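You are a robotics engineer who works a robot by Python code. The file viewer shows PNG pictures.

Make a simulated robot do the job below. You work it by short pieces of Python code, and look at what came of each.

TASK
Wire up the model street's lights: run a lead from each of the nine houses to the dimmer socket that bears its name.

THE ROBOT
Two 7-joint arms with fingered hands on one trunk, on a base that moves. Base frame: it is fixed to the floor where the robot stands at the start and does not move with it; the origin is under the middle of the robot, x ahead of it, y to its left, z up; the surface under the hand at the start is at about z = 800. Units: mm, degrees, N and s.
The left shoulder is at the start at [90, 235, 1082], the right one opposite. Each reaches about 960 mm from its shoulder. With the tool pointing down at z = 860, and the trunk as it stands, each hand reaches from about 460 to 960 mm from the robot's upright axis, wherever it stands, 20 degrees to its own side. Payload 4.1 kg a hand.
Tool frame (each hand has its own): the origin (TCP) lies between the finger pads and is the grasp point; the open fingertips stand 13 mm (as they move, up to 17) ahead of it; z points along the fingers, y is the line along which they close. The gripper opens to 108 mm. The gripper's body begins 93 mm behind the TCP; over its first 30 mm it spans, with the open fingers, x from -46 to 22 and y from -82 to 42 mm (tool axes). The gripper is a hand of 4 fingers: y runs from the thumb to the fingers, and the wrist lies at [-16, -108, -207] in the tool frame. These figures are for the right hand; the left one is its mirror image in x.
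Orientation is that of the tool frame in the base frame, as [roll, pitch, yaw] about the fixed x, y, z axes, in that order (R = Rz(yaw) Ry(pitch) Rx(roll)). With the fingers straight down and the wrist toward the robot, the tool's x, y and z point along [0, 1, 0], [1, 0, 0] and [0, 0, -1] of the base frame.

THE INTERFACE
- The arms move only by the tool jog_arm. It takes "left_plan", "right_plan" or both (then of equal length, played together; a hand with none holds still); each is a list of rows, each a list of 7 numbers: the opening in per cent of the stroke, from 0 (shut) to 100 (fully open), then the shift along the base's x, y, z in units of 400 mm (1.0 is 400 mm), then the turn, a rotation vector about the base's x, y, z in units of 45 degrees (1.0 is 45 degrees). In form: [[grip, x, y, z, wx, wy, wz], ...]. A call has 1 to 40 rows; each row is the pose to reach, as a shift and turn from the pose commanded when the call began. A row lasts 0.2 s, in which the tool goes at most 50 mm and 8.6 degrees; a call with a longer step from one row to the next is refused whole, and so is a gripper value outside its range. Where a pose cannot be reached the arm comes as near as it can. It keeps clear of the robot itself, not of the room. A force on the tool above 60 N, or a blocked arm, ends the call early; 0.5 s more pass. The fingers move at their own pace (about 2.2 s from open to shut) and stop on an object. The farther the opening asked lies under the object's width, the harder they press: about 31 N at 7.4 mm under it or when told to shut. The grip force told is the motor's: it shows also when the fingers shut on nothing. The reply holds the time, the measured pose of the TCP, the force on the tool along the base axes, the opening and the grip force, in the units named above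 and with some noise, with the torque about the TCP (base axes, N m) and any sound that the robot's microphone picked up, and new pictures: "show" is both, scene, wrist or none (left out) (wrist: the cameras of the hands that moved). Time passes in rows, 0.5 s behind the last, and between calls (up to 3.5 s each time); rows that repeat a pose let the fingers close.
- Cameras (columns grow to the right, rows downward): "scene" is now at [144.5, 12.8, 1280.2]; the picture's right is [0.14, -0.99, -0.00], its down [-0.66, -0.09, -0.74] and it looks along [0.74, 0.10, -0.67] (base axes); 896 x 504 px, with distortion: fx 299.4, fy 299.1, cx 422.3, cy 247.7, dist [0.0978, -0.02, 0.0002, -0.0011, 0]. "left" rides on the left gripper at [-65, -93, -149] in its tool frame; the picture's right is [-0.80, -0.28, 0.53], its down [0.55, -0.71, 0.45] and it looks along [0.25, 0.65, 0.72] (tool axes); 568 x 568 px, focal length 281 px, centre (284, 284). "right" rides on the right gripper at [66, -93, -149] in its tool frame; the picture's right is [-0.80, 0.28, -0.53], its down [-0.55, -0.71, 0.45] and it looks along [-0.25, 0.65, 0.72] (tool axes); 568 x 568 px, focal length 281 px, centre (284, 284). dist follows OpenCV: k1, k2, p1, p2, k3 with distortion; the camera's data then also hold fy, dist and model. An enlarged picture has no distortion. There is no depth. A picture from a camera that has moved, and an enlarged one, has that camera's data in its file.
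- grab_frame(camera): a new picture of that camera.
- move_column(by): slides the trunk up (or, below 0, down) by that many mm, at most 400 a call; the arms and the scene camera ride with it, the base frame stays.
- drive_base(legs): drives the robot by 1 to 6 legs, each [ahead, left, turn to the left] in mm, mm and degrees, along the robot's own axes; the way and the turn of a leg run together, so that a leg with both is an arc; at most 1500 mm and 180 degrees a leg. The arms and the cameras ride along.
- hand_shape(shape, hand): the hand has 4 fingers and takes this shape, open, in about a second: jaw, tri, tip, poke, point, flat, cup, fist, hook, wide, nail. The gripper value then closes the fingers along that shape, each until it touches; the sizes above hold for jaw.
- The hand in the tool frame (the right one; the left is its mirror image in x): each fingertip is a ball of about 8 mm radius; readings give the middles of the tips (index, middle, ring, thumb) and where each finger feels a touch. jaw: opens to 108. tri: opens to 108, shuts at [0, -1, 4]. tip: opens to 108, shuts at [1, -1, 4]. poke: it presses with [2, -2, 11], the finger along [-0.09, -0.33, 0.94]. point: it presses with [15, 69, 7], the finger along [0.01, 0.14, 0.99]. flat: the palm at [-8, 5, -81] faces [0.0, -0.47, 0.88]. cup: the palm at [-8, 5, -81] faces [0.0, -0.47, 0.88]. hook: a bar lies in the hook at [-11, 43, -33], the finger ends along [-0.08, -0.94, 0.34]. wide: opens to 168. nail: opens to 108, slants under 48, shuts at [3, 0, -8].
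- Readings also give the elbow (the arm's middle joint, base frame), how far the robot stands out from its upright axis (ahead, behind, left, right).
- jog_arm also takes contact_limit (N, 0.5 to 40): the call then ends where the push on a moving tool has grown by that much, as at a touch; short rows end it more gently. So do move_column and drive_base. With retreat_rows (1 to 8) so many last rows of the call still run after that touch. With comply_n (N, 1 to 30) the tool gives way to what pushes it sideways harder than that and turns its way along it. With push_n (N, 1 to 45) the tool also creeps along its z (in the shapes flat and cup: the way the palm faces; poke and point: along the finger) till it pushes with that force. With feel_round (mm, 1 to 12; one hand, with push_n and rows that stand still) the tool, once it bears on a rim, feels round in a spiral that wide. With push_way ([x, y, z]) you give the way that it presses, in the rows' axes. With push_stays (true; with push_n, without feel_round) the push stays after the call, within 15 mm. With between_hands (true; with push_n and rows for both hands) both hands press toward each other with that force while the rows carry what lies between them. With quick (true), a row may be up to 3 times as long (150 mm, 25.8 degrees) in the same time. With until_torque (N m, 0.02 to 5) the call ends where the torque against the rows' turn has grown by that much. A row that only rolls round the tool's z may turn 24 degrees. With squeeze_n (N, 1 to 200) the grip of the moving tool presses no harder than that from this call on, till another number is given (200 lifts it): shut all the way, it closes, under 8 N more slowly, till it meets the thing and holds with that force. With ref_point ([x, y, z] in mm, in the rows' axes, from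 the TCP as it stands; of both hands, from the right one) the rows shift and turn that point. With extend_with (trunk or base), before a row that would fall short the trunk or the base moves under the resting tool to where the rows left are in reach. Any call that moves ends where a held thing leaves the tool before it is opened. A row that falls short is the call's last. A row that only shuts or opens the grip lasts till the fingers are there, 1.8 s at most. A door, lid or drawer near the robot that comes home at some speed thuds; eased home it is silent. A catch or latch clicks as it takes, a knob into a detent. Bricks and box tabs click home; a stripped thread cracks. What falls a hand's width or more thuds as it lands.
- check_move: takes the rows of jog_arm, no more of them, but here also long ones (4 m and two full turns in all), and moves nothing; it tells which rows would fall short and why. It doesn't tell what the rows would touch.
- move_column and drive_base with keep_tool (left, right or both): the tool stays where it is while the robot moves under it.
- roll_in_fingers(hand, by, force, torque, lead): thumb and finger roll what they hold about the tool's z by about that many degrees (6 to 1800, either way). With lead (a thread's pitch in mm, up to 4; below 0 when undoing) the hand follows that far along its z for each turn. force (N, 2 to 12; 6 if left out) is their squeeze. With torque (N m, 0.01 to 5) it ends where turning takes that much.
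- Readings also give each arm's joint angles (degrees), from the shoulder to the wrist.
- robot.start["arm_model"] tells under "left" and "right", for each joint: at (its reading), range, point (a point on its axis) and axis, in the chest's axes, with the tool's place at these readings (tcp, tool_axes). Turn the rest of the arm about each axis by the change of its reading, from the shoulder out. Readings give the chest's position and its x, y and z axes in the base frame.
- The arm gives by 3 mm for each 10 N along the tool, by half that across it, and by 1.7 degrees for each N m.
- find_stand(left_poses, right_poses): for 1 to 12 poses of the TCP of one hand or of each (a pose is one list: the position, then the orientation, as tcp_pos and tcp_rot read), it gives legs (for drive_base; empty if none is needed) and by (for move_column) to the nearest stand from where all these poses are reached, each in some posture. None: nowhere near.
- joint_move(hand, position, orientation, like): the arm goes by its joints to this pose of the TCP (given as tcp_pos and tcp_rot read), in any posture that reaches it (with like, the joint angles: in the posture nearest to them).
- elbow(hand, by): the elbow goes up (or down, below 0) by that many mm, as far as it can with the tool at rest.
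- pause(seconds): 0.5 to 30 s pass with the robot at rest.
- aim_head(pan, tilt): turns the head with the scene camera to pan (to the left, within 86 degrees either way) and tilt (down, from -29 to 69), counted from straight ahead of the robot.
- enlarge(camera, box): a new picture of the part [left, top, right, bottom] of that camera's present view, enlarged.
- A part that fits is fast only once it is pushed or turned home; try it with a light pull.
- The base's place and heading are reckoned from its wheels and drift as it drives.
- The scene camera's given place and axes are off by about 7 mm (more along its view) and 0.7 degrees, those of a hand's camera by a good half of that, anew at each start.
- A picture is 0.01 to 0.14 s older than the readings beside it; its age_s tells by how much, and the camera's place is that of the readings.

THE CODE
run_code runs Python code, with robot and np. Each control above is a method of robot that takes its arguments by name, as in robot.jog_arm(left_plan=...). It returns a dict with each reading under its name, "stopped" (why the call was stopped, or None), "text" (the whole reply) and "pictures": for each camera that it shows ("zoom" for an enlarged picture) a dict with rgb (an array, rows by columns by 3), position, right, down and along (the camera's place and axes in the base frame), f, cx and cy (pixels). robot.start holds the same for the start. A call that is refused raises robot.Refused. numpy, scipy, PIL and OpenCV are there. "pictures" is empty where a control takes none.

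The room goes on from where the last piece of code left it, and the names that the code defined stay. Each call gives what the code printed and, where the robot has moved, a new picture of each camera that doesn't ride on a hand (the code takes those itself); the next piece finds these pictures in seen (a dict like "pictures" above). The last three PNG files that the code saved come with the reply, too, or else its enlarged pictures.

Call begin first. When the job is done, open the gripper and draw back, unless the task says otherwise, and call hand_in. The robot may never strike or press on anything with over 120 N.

Request:
begin()

```text
The code runs in /workdir/runs/start0.
clock: 0.0
left_tcp_pos: [601.5, 330.3, 1132.3]
left_tcp_rot: [-179.9, -0.1, 90.0]
left_wrist_force: [0.4, 0.0, -0.3]
left_ft_torque: [0.0, -0.01, 0.01]
left_opening: 107.7
left_finger_force: 0.2
left_shape: jaw
left_fingertips: [[-8.7, 61.1, 5.2], [10.2, 61.7, 4.0], [27.4, 61.9, -1.2], [6.5, -60.6, 2.3]]
left_joint angles: [69.0, 71.8, -23.5, 116.8, 77.9, -104.1, 52.7]
left_elbow: [319.7, 541.9, 1117.0]
right_tcp_pos: [615.3, -199.3, 1095.1]
right_tcp_rot: [-179.9, 0.0, 89.9]
right_wrist_force: [-0.2, 1.2, -0.7]
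right_ft_torque: [0.01, 0.0, 0.02]
right_opening: 107.6
right_finger_force: 0.0
right_shape: jaw
right_fingertips: [[9.4, 61.2, 4.0], [-10.4, 62.0, 4.5], [-29.1, 62.1, -0.5], [-7.5, -60.9, 0.4]]
right_joint angles: [83.9, 63.3, -40.7, 98.9, -106.7, 98.3, -131.4]
right_elbow: [371.5, -485.9, 1157.8]
trunk travel left (down, up): [-575.0, 365.0]
robot x, y, heading: [-2.3, -3.4, -0.1]
stands out: [697.0, 289.0, 625.0, 566.0]
chest position: [5.2, 1.7, 1067.0]
chest axes: [[1.0, 0.0, -0.0041], [0.0, 1.0, -0.0004], [0.0041, 0.0004, 1.0]]
head pan, tilt: [7.8, 41.7]
at 0 s; pictures: scene
```

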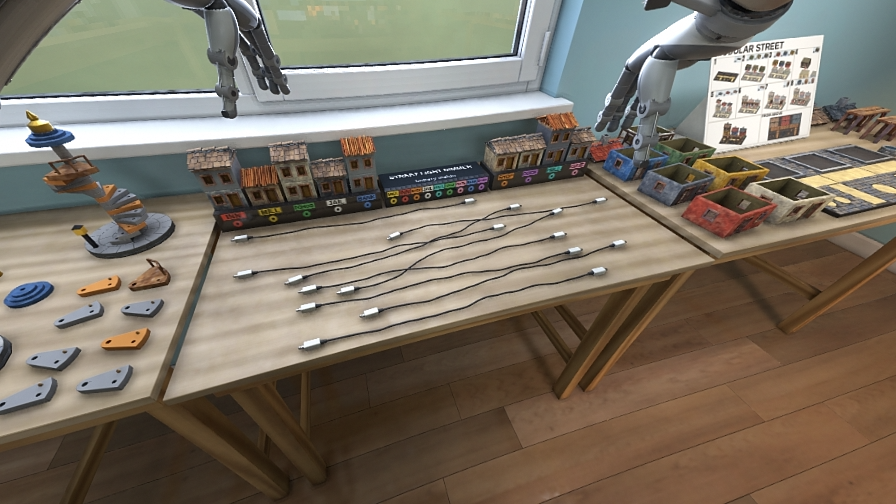

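```python
print(robot.start.keys())
print(robot.start['arm_model'])
from PIL import Image
for i,b in enumerate([[205,130,395,240],[365,130,505,215],[470,100,610,200]]):
    r=robot.enlarge(camera='scene',box=b)
    z=r['pictures']['zoom']
    print(z['rgb'].shape,{k:v for k,v in z.items() if k!='rgb'})
    Image.fromarray(z['rgb']).save(f'z{i}.png')
print(r['text'])
```

```text
dict_keys(['stopped', 'text', 'clock', 'left_tcp_pos', 'left_tcp_rot', 'left_wrist_force', 'left_ft_torque', 'left_opening', 'left_finger_force', 'left_shape', 'left_fingertips', 'left_joint angles', 'left_elbow', 'right_tcp_pos', 'right_tcp_rot', 'right_wrist_force', 'right_ft_torque', 'right_opening', 'right_finger_force', 'right_shape', 'right_fingertips', 'right_joint angles', 'right_elbow', 'trunk travel left (down, up)', 'robot x, y, heading', 'stands out', 'chest position', 'chest axes', 'head pan, tilt', 'pictures', 'arm_model'])
{'left': {'at': [68.99, 71.84, -23.54, 116.82, 77.85, -104.13, 52.67], 'range': [[-66.0, 170.0], [-23.0, 147.0], [-147.0, 147.0], [2.0, 144.0], [-164.0, 164.0], [-115.0, 115.0], [-172.0, 172.0]], 'point': [[65.6, 165.3, 0.6], [85.8, 234.7, 14.1], [147.8, 331.3, 19.3], [312.4, 542.7, 51.7], [370.2, 478.6, 120.3], [483.0, 345.0, 275.4], [516.4, 345.0, 231.7]], 'axis': [[0.0012, -0.9552, -0.2959], [0.3548, -0.2762, 0.8932], [-0.5399, -0.8405, -0.0454], [0.5581, -0.317, -0.7669], [-0.3187, 0.7714, -0.5508], [-0.6316, -0.6062, -0.4834], [-0.6076, -0.0003, 0.7942]], 'slides': [False, False, False, False, False, False, False], 'tcp': [592.7, 328.8, 69.2], 'tool_axes': [[0.0, 1.0, 0.0004], [1.0, 0.0, 0.0073], [0.0073, 0.0004, -1.0]]}, 'right': {'at': [83.88, 63.27, -40.72, 98.91, -106.68, 98.26, -131.4], 'range': [[-66.0, 170.0], [-23.0, 147.0], [-147.0, 147.0], [2.0, 144.0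], [-164.0, 164.0], [-115.0, 115.0], [-172.0, 172.0]], 'point': [[65.6, -166.1, 0.5], [87.1, -233.9, 19.1], [166.3, -315.5, 35.8], [368.2, -485.6, 91.7], [438.0, -426.2, 152.9], [496.2, -216.4, 238.2], [529.6, -216.4, 194.5]], 'axis': [[-0.0012, -0.9554, 0.2952], [-0.1026, -0.2935, -0.9504], [0.6891, -0.71, 0.1449], [-0.4768, -0.2937, 0.8285], [0.4324, 0.7422, 0.512], [-0.5962, 0.6613, -0.4552], [0.6073, 0.0007, -0.7945]], 'slides': [False, False, False, False, False, False, False], 'tcp': [605.8, -200.1, 32.0], 'tool_axes': [[-0.0005, 1.0, 0.0005], [1.0, 0.0005, 0.0069], [0.0069, 0.0005, -1.0]]}}
(506, 896, 3) {'position': array([ 144.5,   12.8, 1280.2]), 'right': array([ 1.365e-01, -9.906e-01, -2.000e-04]), 'down': array([-0.6619, -0.091 , -0.7441]), 'along': array([ 0.7371,  0.1017, -0.6681]), 'f': 1393.1, 'cx': 994.4, 'cy': 539.9, 'age_s': 0.053}
(506, 896, 3) {'position': array([ 144.5,   12.8, 1280.2]), 'right': array([ 1.365e-01, -9.906e-01, -2.000e-04]), 'down': array([-0.6619, -0.091 , -0.7441]), 'along': array([ 0.7371,  0.1017, -0.6681]), 'f': 1808.4, 'cx': 372.1, 'cy': 701.8, 'age_s': 0.053}
(506, 896, 3) {'position': array([ 144.5,   12.8, 1280.2]), 'right': array([ 1.365e-01, -9.906e-01, -2.000e-04]), 'down': array([-0.6619, -0.091 , -0.7441]), 'along': array([ 0.7371,  0.1017, -0.6681]), 'f': 1540.6, 'cx': -139.5, 'cy': 743.3, 'age_s': 0.053}
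5.15 times; it has an f, cx and cy of its own
at 0 s; pictures: z0.png, z1.png, z2.png
```

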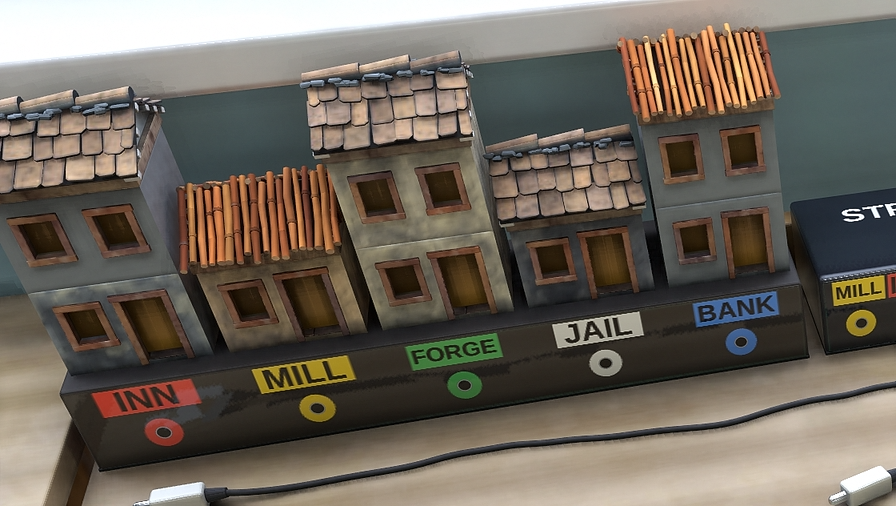

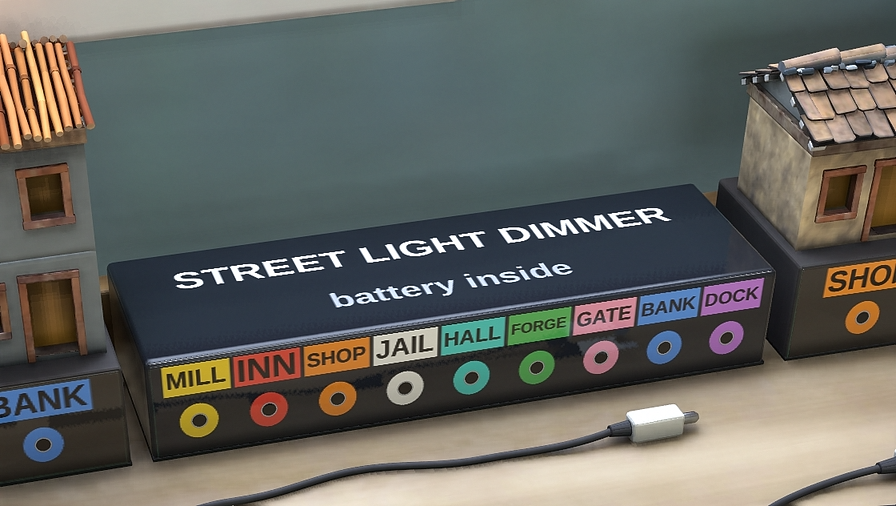

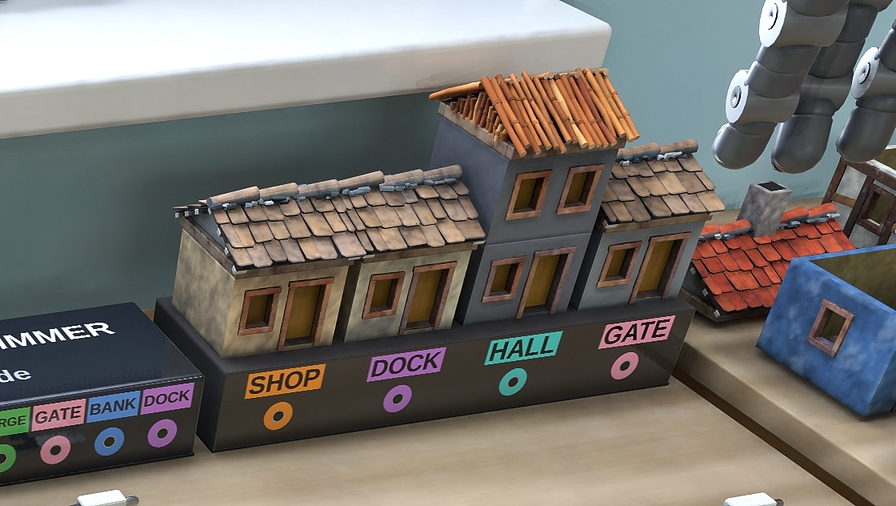

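```python
for i,b in enumerate([[220,215,420,360],[440,185,640,290],[220,175,650,360]]):
    r=robot.enlarge(camera='scene',box=b)
    z=r['pictures']['zoom']
    print(z['rgb'].shape,{k:v for k,v in z.items() if k!='rgb'})
    Image.fromarray(z['rgb']).save(f'z{i}.png')
print({k:v for k,v in robot.start['pictures']['scene'].items() if k!='rgb'})
```

```text
(506, 896, 3) {'position': array([ 144.5,   12.8, 1280.2]), 'right': array([ 1.365e-01, -9.906e-01, -2.000e-04]), 'down': array([-0.6619, -0.091 , -0.7441]), 'along': array([ 0.7371,  0.1017, -0.6681]), 'f': 1053.4, 'cx': 793.7, 'cy': 115.0, 'age_s': 0.053}
(506, 896, 3) {'position': array([ 144.5,   12.8, 1280.2]), 'right': array([ 1.365e-01, -9.906e-01, -2.000e-04]), 'down': array([-0.6619, -0.091 , -0.7441]), 'along': array([ 0.7371,  0.1017, -0.6681]), 'f': 1400.7, 'cx': -82.6, 'cy': 300.1, 'age_s': 0.053}
(506, 896, 3) {'position': array([ 144.5,   12.8, 1280.2]), 'right': array([ 1.365e-01, -9.906e-01, -2.000e-04]), 'down': array([-0.6619, -0.091 , -0.7441]), 'along': array([ 0.7371,  0.1017, -0.6681]), 'f': 650.2, 'cx': 422.3, 'cy': 210.8, 'age_s': 0.053}
{'position': array([ 144.5,   12.8, 1280.2]), 'right': array([ 1.365e-01, -9.906e-01, -2.000e-04]), 'down': array([-0.6619, -0.091 , -0.7441]), 'along': array([ 0.7371,  0.1017, -0.6681]), 'f': 299.4, 'cx': 422.3, 'cy': 247.7, 'fy': 299.1, 'dist': array([ 0.0978, -0.02  ,  0.0002, -0.0011,  0.    ]), 'model': 'radial', 'age_s': 0.053}
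at 0 s; pictures: z0.png, z1.png, z2.png
```

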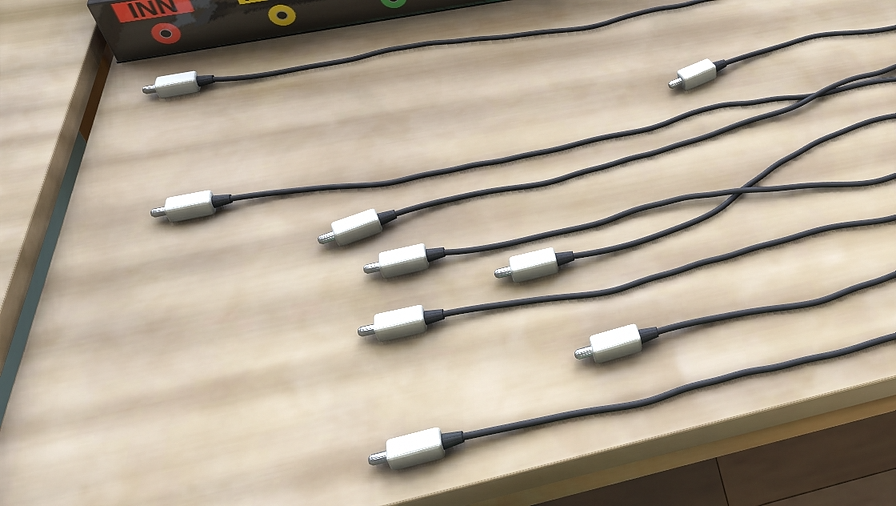

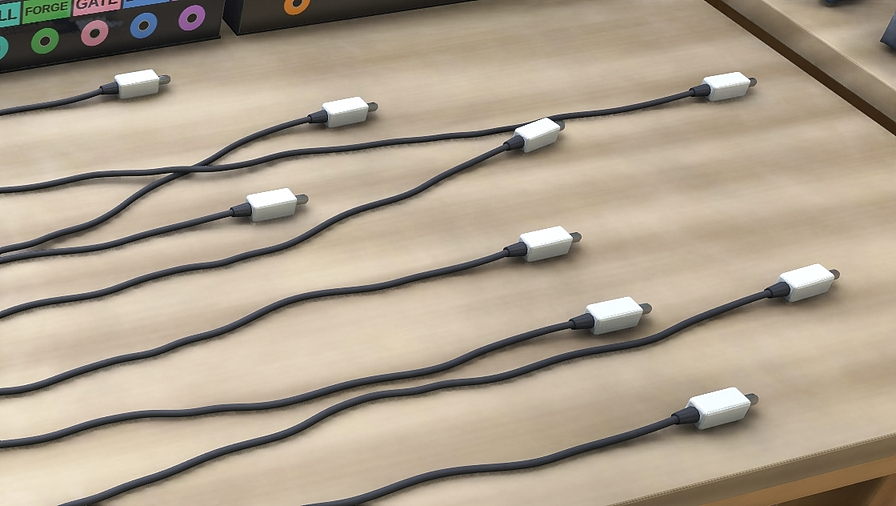

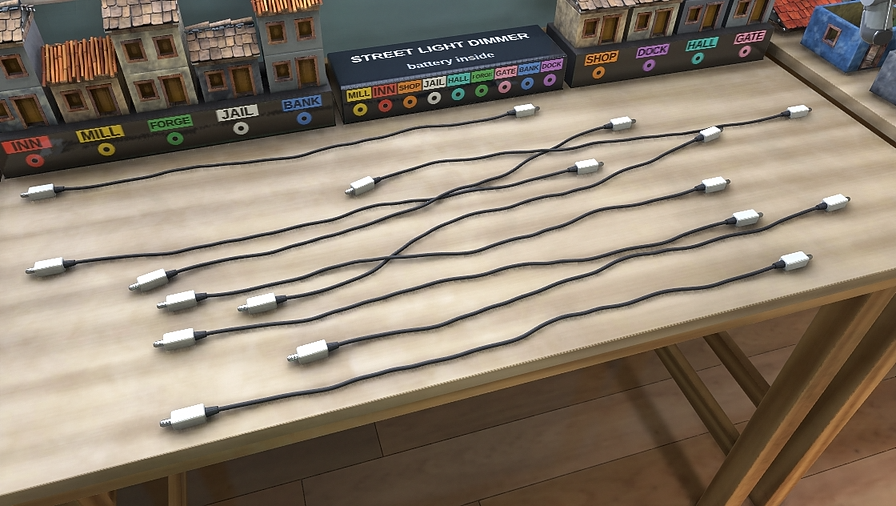

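```python
import cv2
from scipy.spatial.transform import Rotation as Rot
np.set_printoptions(precision=1,suppress=True,linewidth=150)
def ray(p,u,v):
    if 'dist' in p and p['dist'] is not None and np.any(p['dist']):
        K=np.array([[p['f'],0,p['cx']],[0,p.get('fy',p['f']),p['cy']],[0,0,1.]])
        x,y=cv2.undistortPoints(np.array([[[u,v]]],float),K,np.array(p['dist'],float))[0,0]
    else:
        x=(u-p['cx'])/p['f']; y=(v-p['cy'])/p.get('fy',p['f'])
    d=np.array(p['along'])+x*np.array(p['right'])+y*np.array(p['down'])
    return np.array(p['position'],float),d/np.linalg.norm(d)
def onz(p,u,v,z):
    o,d=ray(p,u,v); return o+d*(z-o[2])/d[2]
def onx(p,u,v,x):
    o,d=ray(p,u,v); return o+d*(x-o[0])/d[0]
def proj(p,P):
    q=np.array(P,float)-p['position']
    x=q@p['right']/(q@p['along']); y=q@p['down']/(q@p['along'])
    if 'dist' in p:
        k1,k2,p1,p2,k3=p['dist']; r2=x*x+y*y
        s=1+k1*r2+k2*r2*r2+k3*r2**3
        x,y=x*s+2*p1*x*y+p2*(r2+2*x*x), y*s+p1*(r2+2*y*y)+2*p2*x*y
    return np.array([p['cx']+p['f']*x,p['cy']+p.get('fy',p['f'])*y])
zz=z
L=[(37,192),(361,186),(46,266),(149,280),(178,300),(259,304),(174,338),(311,351),(187,417)]
R=[(525,110),(797,112),(586,167),(622,123),(713,185),(709,134),(746,217),(834,203),(795,261)]
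for a,b in zip(L,R):
    A=onz(zz,*a,806);B=onz(zz,*b,806);print(A,B,np.linalg.norm(A-B))
s=robot.start['pictures']['scene']
for n,(u,v) in dict(tl=(163,402),tr=(714,262),bl=(222,230),dl=(389,206),dr=(490,189),hl=(384,207),hr=(585,179),hr0=(493,190)).items(): print(n,onz(s,u,v,800))
p0=dict(zz,f=1393.1,cx=994.4,cy=539.9);p1=dict(zz,f=1808.4,cx=372.1,cy=701.8);p2=dict(zz,f=1540.6,cx=-139.5,cy=743.3)
print(onz(p0,99,470,800),onz(p0,808,357,800),onz(p1,154,461,800),onz(p1,763,364,800),onz(p2,213,452,800),onz(p2,668,384,800))
```

```text
[639.9 519.9 806. ] [883.3 -22.1 806. ] 594.170433431579
[700.1 160.  806. ] [ 927.2 -376.1  806. ] 582.2725410543476
[534.9 445.6 806. ] [770.6 -95.8 806. ] 590.5073881975269
[531.2 335.4 806. ] [ 869.9 -146.1  806. ] 588.7734075496746
[510.9 296.9 806. ] [ 756.6 -237.8  806. ] 588.5204012891725
[516.6 219.4 806. ] [ 859.9 -252.2  806. ] 583.3100782863294
[468.3 282.2 806. ] [ 705.4 -262.7  806. ] 594.2487497392103
[471.3 156.8 806. ] [ 742.5 -364.4  806. ] 587.575742948935
[395.1 239.1 806. ] [ 643.9 -296.4  806. ] 590.4143219837125
tl [289.1 414.  800. ]
tr [ 714.3 -540.7  800. ]
bl [671.9 584.3 800. ]
dl [836.7 203.4 800. ]
dr [967.4 -81.6 800. ]
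hl [829.8 216.2 800. ]
hr [1060.  -371.3  800. ]
hr0 [962.6 -90.4 800. ]
[664.3 578.5 800. ] [822.8 220.1 800. ] [827.1 209.7 800. ] [952.4 -73.8 800. ] [957.9 -85.3 800. ] [1079.4 -371.9  800. ]
at 0 s; pictures: none, as the robot has not moved
```

```python
for sh in ['tip','nail','tri']:
    r=robot.hand_shape(shape=sh,hand='right')
    print(sh,r['right_opening'],r['right_fingertips'])
    for g in [40,25,12,0]:
        r=robot.jog_arm(right_plan=[[g,0,0,0,0,0,0]]*3,show='wrist' if g==12 else 'none')
        print(g,r['right_opening'],r['right_fingertips'],r['clock'])
        if g==12:
            im=r['pictures']['right']['rgb']
            e=robot.enlarge(camera='scene',box=[560,0,800,180])['pictures']['zoom']['rgb']
            c=np.zeros((568,568+896,3),np.uint8);c[:,:568]=im;c[:e.shape[0],568:568+e.shape[1]]=e
            Image.fromarray(c).save(f'{sh}.png')
print(r['text'])
```

```text
tip 100.1 [[1.3, 60.7, 2.8], [-10.3, -4.0, -44.9], [-26.8, -7.9, -57.3], [-7.5, -60.9, 0.4]]
40 43.3 [[-0.3, 28.8, 4.2], [-8.6, -4.0, -51.1], [-27.4, -8.0, -60.2], [-2.0, -30.5, 3.6]] 3.8
25 26.6 [[-0.4, 21.2, 5.0], [-8.6, -4.0, -51.1], [-26.6, -8.3, -59.1], [-1.0, -21.2, 3.0]] 5.8
12 12.2 [[0.3, 14.3, 4.2], [-8.6, -4.6, -50.2], [-27.0, -7.8, -60.2], [0.1, -15.5, 2.8]] 7.5
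0 0.1 [[2.9, 5.4, 4.4], [-8.9, -2.9, -56.6], [-26.8, -7.0, -66.6], [2.7, -3.9, 2.8]] 9.0
nail 103.6 [[0.1, 56.3, 5.0], [-9.6, -3.7, -52.8], [-27.1, -8.2, -60.5], [-6.3, -52.9, 4.3]]
40 43.3 [[-0.8, 28.4, -7.6], [-9.0, -3.5, -50.9], [-27.5, -8.5, -59.5], [-0.6, -29.3, -8.7]] 12.1
25 27.1 [[1.0, 21.0, -6.5], [-10.2, -4.5, -51.2], [-27.5, -8.5, -59.5], [0.8, -22.5, -8.9]] 13.5
12 12.1 [[2.8, 14.0, -7.3], [-9.7, -4.1, -51.1], [-26.4, -7.7, -59.3], [0.7, -15.4, -8.6]] 14.9
0 0.1 [[4.5, 4.7, -7.8], [-9.0, -4.0, -56.6], [-26.7, -7.0, -65.8], [3.1, -5.5, -10.0]] 16.4
tri 102.0 [[7.9, 58.2, 5.2], [-10.4, 57.5, 5.2], [-26.8, -8.0, -60.3], [-7.6, -57.9, 3.2]]
40 44.4 [[8.2, 30.5, 4.3], [-9.8, 28.7, 4.2], [-27.9, -8.1, -59.8], [-2.3, -29.9, 3.2]] 19.3
25 27.6 [[9.3, 21.7, 3.4], [-10.3, 21.5, 3.5], [-27.1, -7.4, -60.2], [-0.7, -22.4, 2.5]] 21.1
12 11.5 [[8.6, 14.0, 3.8], [-10.9, 14.4, 5.7], [-27.1, -7.4, -60.2], [-0.5, -14.9, 3.1]] 22.6
0 0.0 [[10.1, 7.2, 4.5], [-10.4, -13.0, -5.4], [-26.8, -6.9, -64.4], [2.6, 2.3, -0.4]] 24.1
clock: 24.1
left_tcp_pos: [601.8, 330.6, 1132.3]
left_tcp_rot: [-179.9, -0.1, 90.0]
left_wrist_force: [-0.5, 0.5, 0.2]
left_mean force: [-0.22, -0.09, -0.1]
left_ft_torque: [0.03, 0.0, 0.03]
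left_opening: 107.7
left_finger_force: 0.1
left_shape: jaw
left_fingertips: [[-8.7, 61.1, 5.2], [10.2, 61.7, 4.0], [27.4, 61.9, -1.2], [6.5, -60.6, 2.3]]
left_joint angles: [69.0, 71.8, -23.6, 116.7, 77.9, -104.1, 52.6]
left_elbow: [319.7, 541.9, 1117.0]
right_tcp_pos: [612.8, -199.4, 1096.5]
right_tcp_rot: [-179.9, 0.0, 89.9]
right_wrist_force: [0.5, 0.5, -1.2]
right_mean force: [0.07, 0.03, -0.1]
right_ft_torque: [0.0, 0.02, 0.01]
right_opening: 0.0
right_finger_force: 31.5
right_shape: tri
right_fingertips: [[10.1, 7.2, 4.5], [-10.4, -13.0, -5.4], [-26.8, -6.9, -64.4], [2.6, 2.3, -0.4]]
right_joint angles: [83.9, 63.4, -40.7, 99.0, -106.5, 98.4, -131.4]
right_elbow: [372.2, -485.4, 1160.2]
right joints allow a turn about the tool's z of: [140.0, -30.0]
trunk travel left (down, up): [-575.0, 365.0]
robot x, y, heading: [-2.3, -3.4, -0.1]
stands out: [684.0, 289.0, 625.0, 567.0]
chest position: [5.2, 1.7, 1067.0]
chest axes: [[1.0, 0.0, -0.0041], [0.0, 1.0, -0.0004], [0.0041, 0.0004, 1.0]]
head pan, tilt: [7.8, 41.7]
at 24 s; pictures: scene, tip.png, nail.png, tri.png
```

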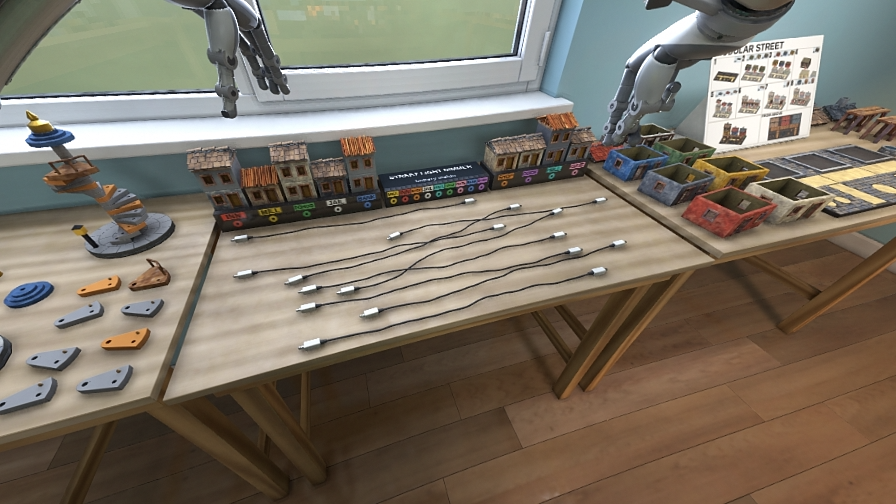

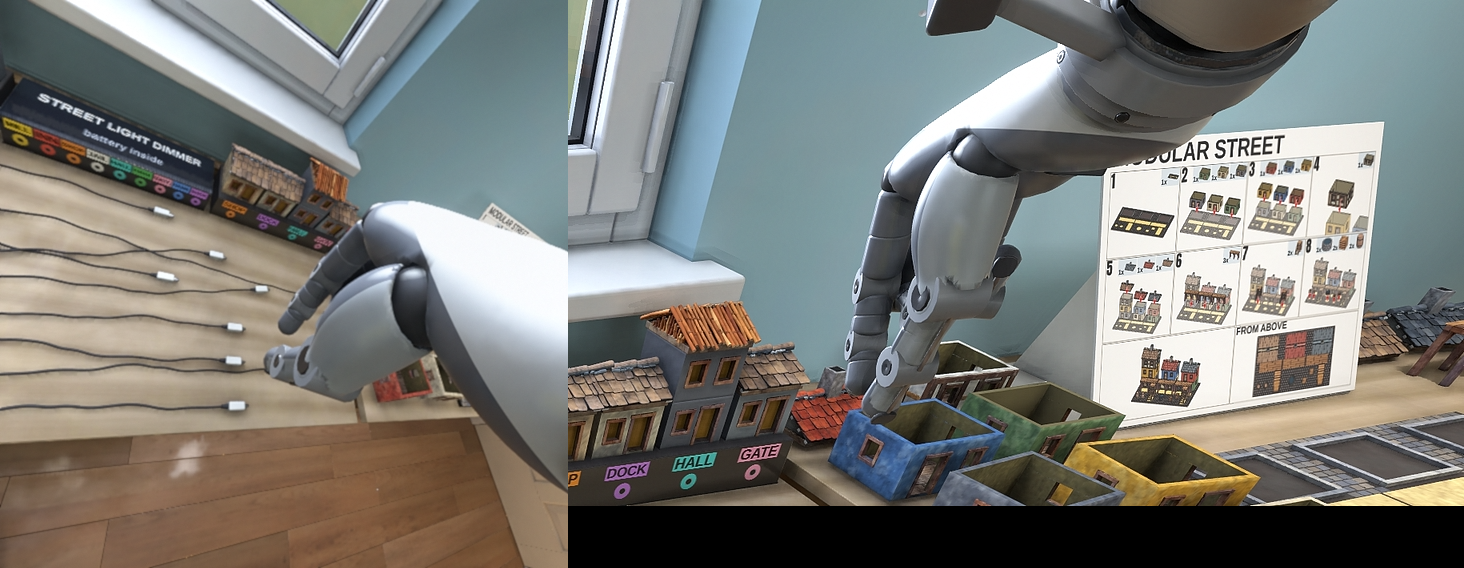

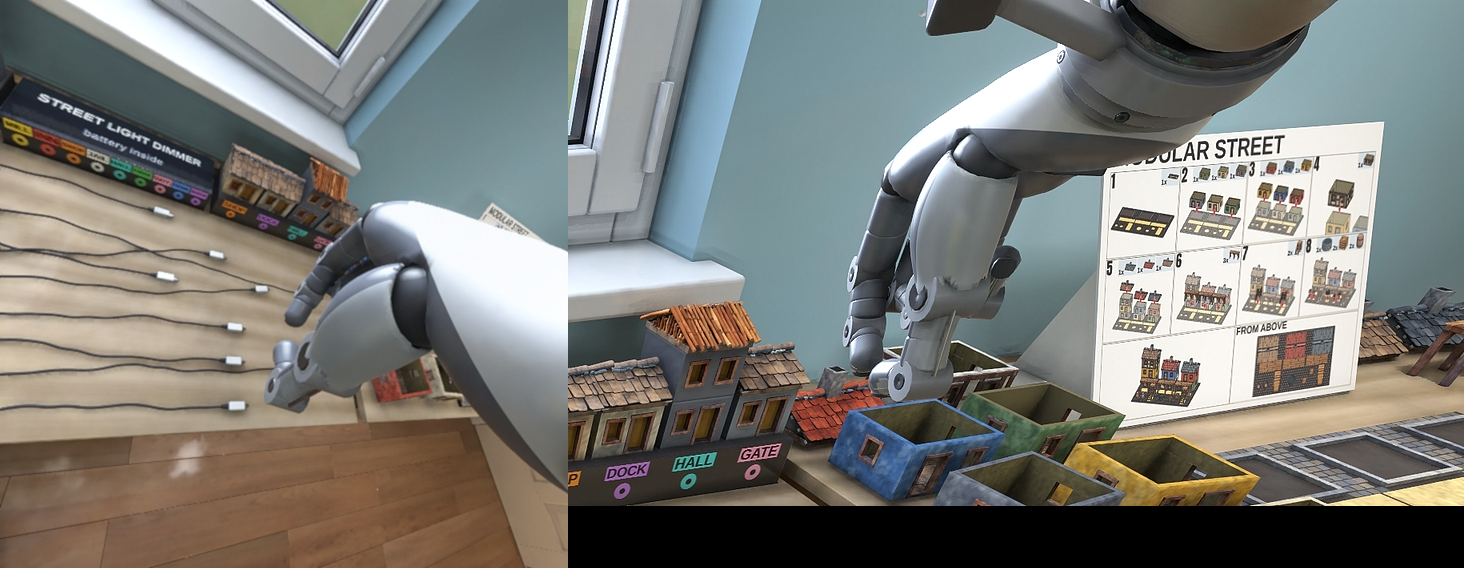

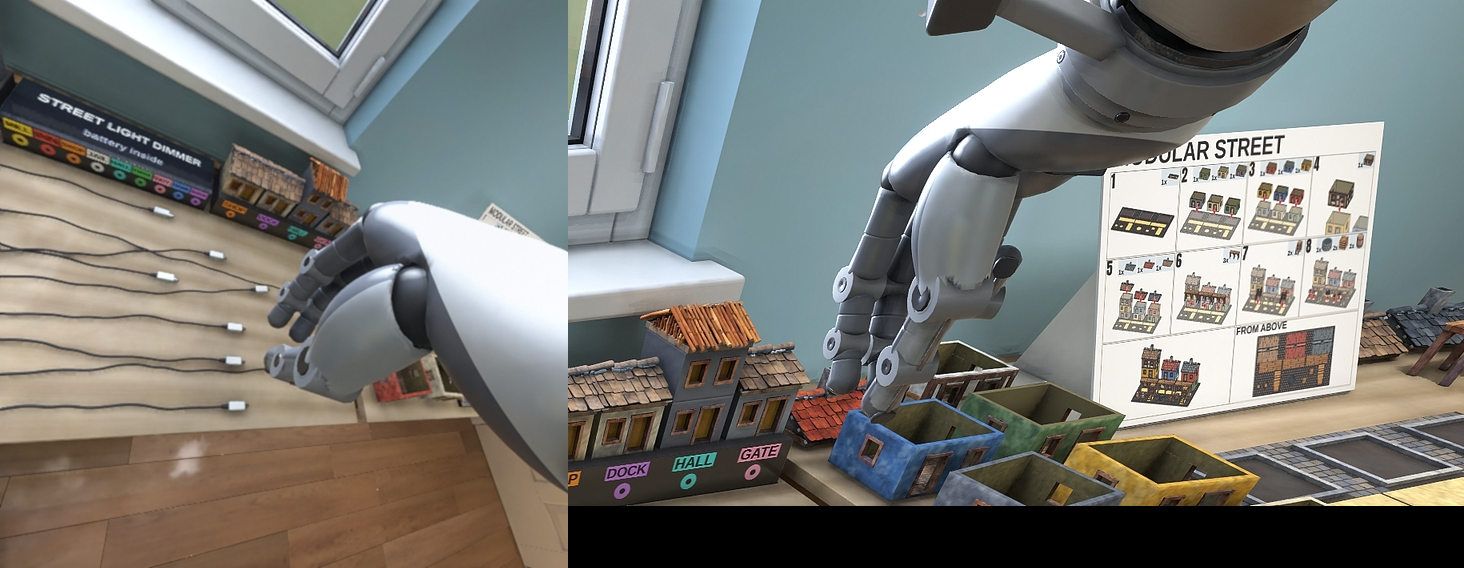

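```python
lib=r'''
import numpy as np, cv2
from scipy.spatial.transform import Rotation as Rot
from scipy.optimize import least_squares
AM=robot.start['arm_model']
def fk(h,q,allpts=False):
    m=AM[h]; R=np.eye(3); t=np.zeros(3); pts=[]
    for i in range(7):
        ax=np.array(m['axis'][i]); ax=ax/np.linalg.norm(ax); p=np.array(m['point'][i])
        pts.append(R@p+t)
        Ri=Rot.from_rotvec(ax*np.radians(q[i]-m['at'][i])).as_matrix()
        t=R@(p-Ri@p)+t; R=R@Ri
    P=R@np.array(m['tcp'])+t; Rt=R@np.array(m['tool_axes']).T
    return (P,Rt,pts) if allpts else (P,Rt)
def ik(h,P,R,q0,chest,w=0.02):
    lo,hi=np.array(AM[h]['range']).T
    cp,cR=chest
    Pl=cR.T@(np.array(P)-cp); Rl=cR.T@R
    mid=(lo+hi)/2; half=(hi-lo)/2
    def f(q):
        p,r=fk(h,q)
        return np.r_[p-Pl,np.degrees(Rot.from_matrix(r@Rl.T).as_rotvec())*3,((q-mid)/half)**3*w*20]
    s=least_squares(f,np.clip(q0,lo+1,hi-1),bounds=(lo,hi),max_nfev=60)
    e=np.linalg.norm(s.fun[:6])
    return s.x,e,np.min(np.minimum(s.x-lo,hi-s.x))
def grasp_R(h,yaw,theta,opt):
    # plug points along yaw (deg); hand leans back by theta
    d=np.array([np.cos(np.radians(yaw)),np.sin(np.radians(yaw)),0]); up=np.array([0,0,1.])
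    th=np.radians(theta)
    z=d*np.sin(th)-up*np.cos(th); f=d*np.cos(th)+up*np.sin(th)
    s=(1 if h=='right' else -1)*(1 if opt=='A' else -1)
    x=s*f; y=np.cross(z,x)
    return np.c_[x,y,z]
'''
open('lib1.py','w').write(lib); exec(lib)
r=robot.hand_shape(shape='tip',hand='right')
ch=(np.array(r['chest position']),np.array(r['chest axes']).T)
P,Rm=fk('right',r['right_joint angles']); print(ch[0]+ch[1]@P,r['right_tcp_pos'])
rng=np.random.default_rng(0)
chest=(np.array([5,0,1067.]),np.eye(3))
def best(h,P,R,n=8,chest=chest):
    lo,hi=np.array(AM[h]['range']).T
    out=[]
    for k in range(n):
        q0=np.array(AM[h]['at']) if k==0 else lo+(hi-lo)*rng.uniform(.15,.85,7)
        q,e,m=ik(h,P,R,q0,chest)
        if e<2: out.append((m,q))
    out.sort(key=lambda a:-a[0])
    return out
import time;t0=time.time()
for opt,th in (('A',35),('B',40)):
    for h in ('right',):
        for y in (-480,-250,0,150,400):
            o=best(h,[770,y,820],grasp_R(h,0,th,opt))
            print(opt,h,'insert',y,[(round(m),q.round()) for m,q in o[:1]],len(o))
        for P in ([420,-275,808],[600,-300,808],[750,-120,808],[650,-460,808]):
            P=np.array(P,float)
            if opt=='A': P[1]*=-1
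            o=best(h,P,grasp_R(h,90 if opt=='A' else -90,th,opt))
            print(opt,h,'pick',P,[(round(m),q.round()) for m,q in o[:1]],len(o))
print(time.time()-t0)
```

```text
[ 609.9 -199.1 1096.9] [612.7, -199.4, 1096.5]
A right insert -480 [(33, array([ 42.,  10.,  17.,  78., -32., -82.,  88.]))] 8
A right insert -250 [(33, array([  93.,   43., -102.,   77., -122.,   82.,  -17.]))] 7
A right insert 0 [(19, array([  92.,   11.,  -88.,   50., -126.,   96.,  -20.]))] 7
A right insert 150 [] 0
A right insert 400 [] 0
A right pick [420. 275. 808.] [(26, array([ 108.,    5.,  -95.,  105., -138.,   65.,  -24.]))] 6
A right pick [600. 300. 808.] [(31, array([  92.,    9.,  -85.,   74., -133.,   49.,  -64.]))] 8
A right pick [750. 120. 808.] [(51, array([  85.,   28.,  -87.,   65., -108.,   30., -100.]))] 8
A right pick [650. 460. 808.] [] 0
B right insert -480 [(52, array([  46.,   62.,  -28.,   67.,  108.,  -63., -105.]))] 7
B right insert -250 [(70, array([ 58.,  60., -63.,  72., -61.,  37.,  79.]))] 8
B right insert 0 [(54, array([ 81.,  40., -87.,  71., -80.,  22., 118.]))] 8
B right insert 150 [(45, array([ 87.,  22., -95.,  78.,  48., -25.,   3.]))] 7
B right insert 400 [] 0
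B right pick [ 420. -275.  808.] [(6, array([   5.,  -11.,  -23.,  138.,  -55., -104.,  -26.]))] 4
B right pick [ 600. -300.  808.] [(28, array([  95.,   56., -105.,  111., -132.,   87., -110.]))] 6
B right pick [ 750. -120.  808.] [(38, array([  99.,   24., -107.,   64., -118.,   77., -124.]))] 6
B right pick [ 650. -460.  808.] [(31, array([ 60.,  74., -80., 113.,  26., -80.,  56.]))] 6
43.84933066368103
at 27 s; pictures: scene
```

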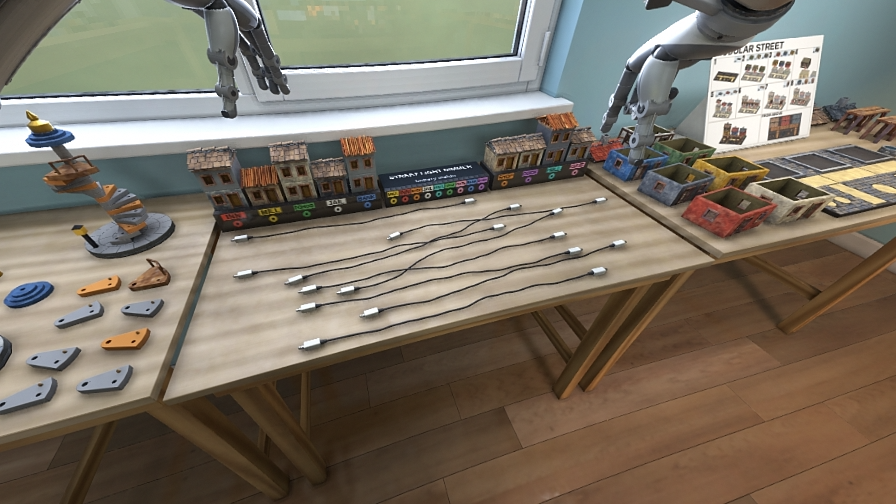

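```python
r=robot.aim_head(pan=-80,tilt=55); Image.fromarray(r['pictures']['scene']['rgb']).save('a.png')
r=robot.aim_head(pan=80,tilt=55); Image.fromarray(r['pictures']['scene']['rgb']).save('b.png')
r=robot.aim_head(pan=0,tilt=60)
```

```text
at 34 s; pictures: scene, a.png, b.png
```

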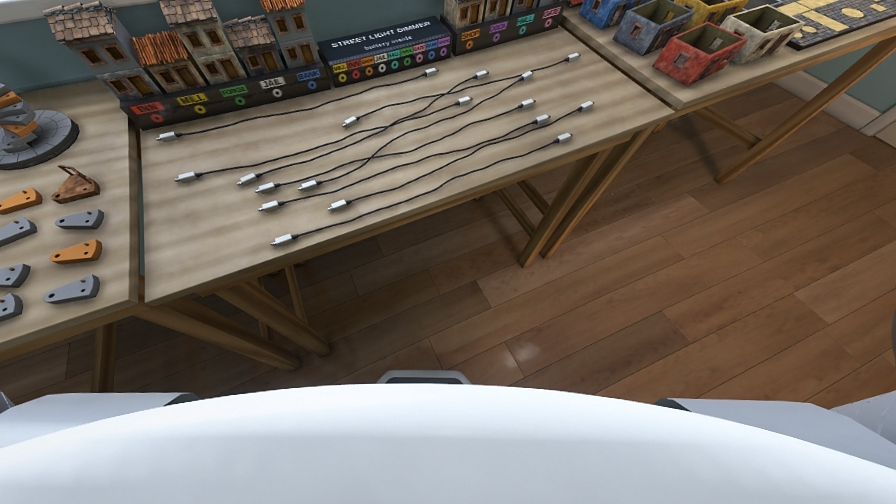

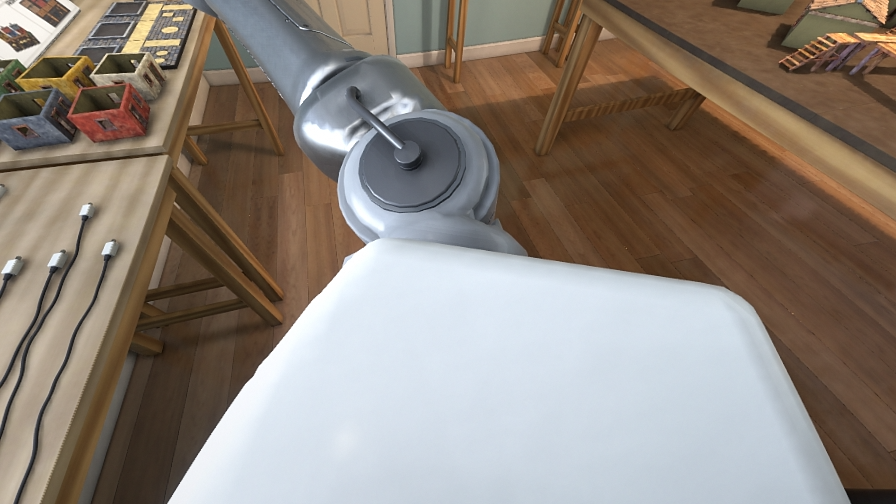

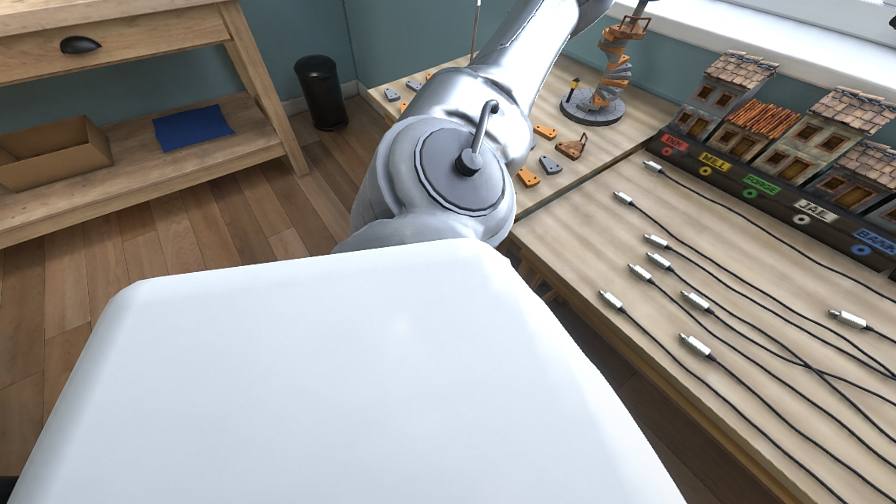

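```python
r=robot.hand_shape(shape='tip',hand='left')
r=robot.drive_base(legs=[[0,0,23.7],[0,-254,0],[25,0,0]])
print(r['text'])
r=robot.aim_head(pan=0,tilt=42)
```

```text
clock: 39.0
left_tcp_pos: [538.6, 334.3, 1130.2]
left_tcp_rot: [-179.8, -0.1, 114.2]
left_wrist_force: [0.8, -0.1, 0.1]
left_ft_torque: [0.01, -0.02, 0.01]
left_opening: 100.8
left_finger_force: 0.0
left_shape: tip
left_fingertips: [[-0.3, 60.1, 3.2], [9.8, -3.8, -51.0], [27.0, -7.4, -59.2], [6.5, -60.6, 2.3]]
left_joint angles: [69.0, 71.8, -23.6, 116.7, 77.9, -104.2, 52.7]
left_elbow: [189.9, 406.8, 1118.0]
right_tcp_pos: [766.9, -143.8, 1093.5]
right_tcp_rot: [-179.7, 0.0, 114.3]
right_wrist_force: [0.3, -0.5, -1.0]
right_ft_torque: [-0.02, 0.01, 0.02]
right_opening: 104.5
right_finger_force: 0.0
right_shape: tip
right_fingertips: [[-0.3, 61.2, 3.4], [-9.2, -3.9, -50.7], [-26.8, -8.3, -58.1], [-7.4, -59.8, 1.7]]
right_joint angles: [83.9, 63.3, -40.7, 98.9, -106.5, 98.4, -131.4]
right_elbow: [663.2, -503.3, 1159.2]
trunk travel left (down, up): [-575.0, 365.0]
robot x, y, heading: [122.9, -210.5, 24.2]
stands out: [686.0, 289.0, 625.0, 567.0]
chest position: [129.1, -211.6, 1069.2]
chest axes: [[0.9118, 0.4106, -0.0055], [-0.4106, 0.9118, -0.0003], [0.0049, 0.0026, 1.0]]
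head pan, tilt: [-0.1, 60.1]
at 41 s; pictures: scene
```

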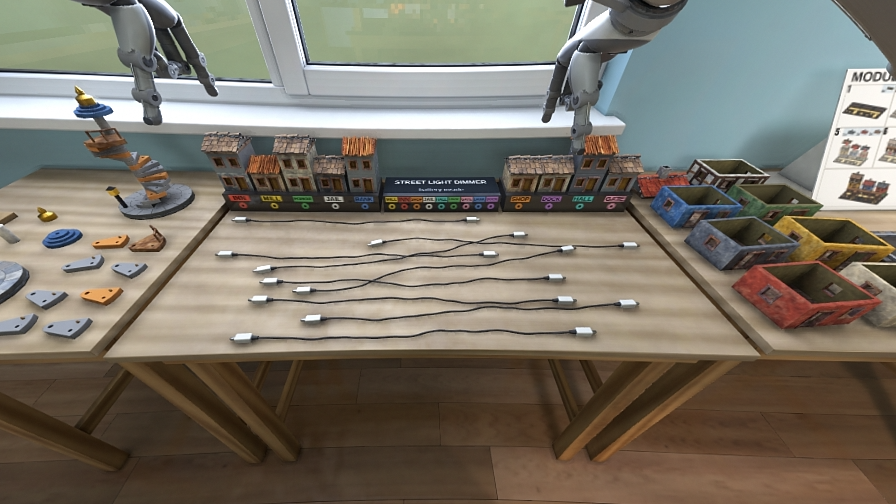

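```python
lib=r'''
from PIL import Image, ImageDraw
import pickle, time
W0=np.array([122.9,-210.5,0.]); WR=Rot.from_euler('z',24.2,degrees=True).as_matrix()
def toW(p): return WR.T@(np.array(p,float)-W0)
def toB(p): return WR@np.array(p,float)+W0
S={}
LOG=[]
def upd(r):
    for k,v in r.items():
        if k!='pictures': S[k]=v
    if 'left_tcp_pos' in r: LOG.append({k:v for k,v in r.items() if k!='pictures'})
    return r
def pose(h,r=None):
    r=r or S
    return toW(r[h+'_tcp_pos']), WR.T@Rot.from_euler('xyz',r[h+'_tcp_rot'],degrees=True).as_matrix()
def force(h):
    return WR.T@np.array(S[h+'_wrist_force'])
def mforce(h):
    return WR.T@np.array(S.get(h+'_mean force',S[h+'_wrist_force']))
def picW(p):
    q=dict(p); q['position']=toW(p['position'])
    for k in ('right','down','along'): q[k]=WR.T@np.array(p[k])
    return q
def grab(cam):
    r=robot.grab_frame(camera=cam); return picW(r['pictures'][cam])
def zoom(cam,box):
    r=robot.enlarge(camera=cam,box=[int(round(b)) for b in box]); return picW(r['pictures']['zoom'])
def save(p,name):
    Image.fromarray(p['rgb'] if isinstance(p,dict) else p).save(name)
GRIP={'left':100,'right':100}
def mkrows(h,wps,grip=None,step=35,astep=6.5,start=None):
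    P0,R0=start if start is not None else pose(h)
    g=GRIP[h] if grip is None else grip
    rows=[]; Pa,Ra=P0,R0
    for Pb,Rb in wps:
        Pb=Pa if Pb is None else np.array(Pb,float); Rb=Ra if Rb is None else Rb
        rv=Rot.from_matrix(Rb@Ra.T).as_rotvec()
        n=max(1,int(np.ceil(max(np.linalg.norm(Pb-Pa)/step,np.degrees(np.linalg.norm(rv))/astep))))
        for i in range(1,n+1):
            s=i/n; P=Pa+(Pb-Pa)*s; R=Rot.from_rotvec(rv*s).as_matrix()@Ra
            rows.append([g,*(WR@(P-P0)/400),*(WR@np.degrees(Rot.from_matrix(R@R0.T).as_rotvec())/45)])
        Pa,Ra=Pb,Rb
    return [[float(x) for x in r] for r in rows]
def jog(h,rows,**kw):
    r=robot.jog_arm(**{h+'_plan':rows},**kw); upd(r)
    if r['stopped']: print('STOPPED',h,r['stopped'])
    return r
def go(h,P=None,R=None,grip=None,step=35,astep=6.5,via=(),**kw):
    if grip is not None: GRIP[h]=grip
    rows=mkrows(h,list(via)+[(P,R)],step=step,astep=astep)
    assert len(rows)<=40,len(rows)
    return jog(h,rows,**kw)
def rel(h,d,step=35,hold=0,**kw):
    d=np.array(d,float); n=max(1,int(np.ceil(np.linalg.norm(d)/step)))
    rows=[[GRIP[h],*[float(x) for x in WR@d*i/n/400],0,0,0] for i in range(1,n+1)]
    return jog(h,rows+[rows[-1]]*hold,**kw)
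def grip(h,g,n=2,**kw):
    GRIP[h]=g; return jog(h,[[g,0,0,0,0,0,0]]*n,**kw)
def chk(h,wps):
    rows=mkrows(h,wps,step=60,astep=10)
    return robot.check_move(**{h+'_plan':rows})['text']
def st(h):
    P,R=pose(h)
    print(h,'P',P,'z',(R[:,2]*100).round(),'y',(R[:,1]*100).round(),'F',force(h),'open',S[h+'_opening'],S[h+'_finger_force'],'q',np.round(S[h+'_joint angles']),'elb',toW(S[h+'_elbow']).round(),'chest z',S['chest position'][2])
def rpyB(R): return [float(x) for x in Rot.from_matrix(WR@R).as_euler('xyz',degrees=True)]
def jmove(h,P,R,like=None):
    kw={} if like is None else dict(like=[float(x) for x in like])
    r=robot.joint_move(hand=h,position=[float(x) for x in toB(P)],orientation=rpyB(R),**kw); upd(r)
    if r['stopped']: print('STOPPED',r['stopped'])
    return r
def GR(h,yaw,theta): return grasp_R(h,yaw,theta,'B')
'''
open('lib2.py','w').write(lib); exec(lib)
upd(robot.pause(seconds=0.5)); st('left'); st('right')
Z=[zoom('scene',b) for b in ([215,160,385,256],[370,160,520,244],[490,150,650,240])]
for i,z in enumerate(Z): save(z,f'z{i}.png'); print({k:v for k,v in z.items() if k!='rgb'})
```

```text
left P [ 601.4  325.9 1130.9] z [  -0.    0. -100.] y [100.   0.  -0.] F [ 1.3 -0.1  0.6] open 100.8 0.0 q [  69.   72.  -24.  117.   78. -104.   53.] elb [ 314.  536. 1118.] chest z 1068.5
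right P [ 614.3 -202.9 1094.5] z [  -0.   -0. -100.] y [100.   0.  -0.] F [1.1 0.5 0.2] open 104.5 0.0 q [  84.   63.  -41.   99. -106.   98. -131.] elb [ 373. -489. 1159.] chest z 1068.5
{'position': array([ 144.7,   -3.5, 1279.7]), 'right': array([-0., -1.,  0.]), 'down': array([-0.7,  0. , -0.7]), 'along': array([ 0.7, -0. , -0.7]), 'f': 1589.1, 'cx': 1074.1, 'cy': 461.3, 'age_s': 0.031}
{'position': array([ 144.7,   -3.5, 1279.7]), 'right': array([-0., -1.,  0.]), 'down': array([-0.7,  0. , -0.7]), 'along': array([ 0.7, -0. , -0.7]), 'f': 1801.2, 'cx': 313.6, 'cy': 525.8, 'age_s': 0.05}
{'position': array([ 144.7,   -3.5, 1279.7]), 'right': array([-0., -1.,  0.]), 'down': array([-0.7,  0. , -0.7]), 'along': array([ 0.7, -0. , -0.7]), 'f': 1699.0, 'cx': -360.7, 'cy': 547.4, 'age_s': 0.036}
at 44 s; pictures: scene, z0.png, z1.png, z2.png
```

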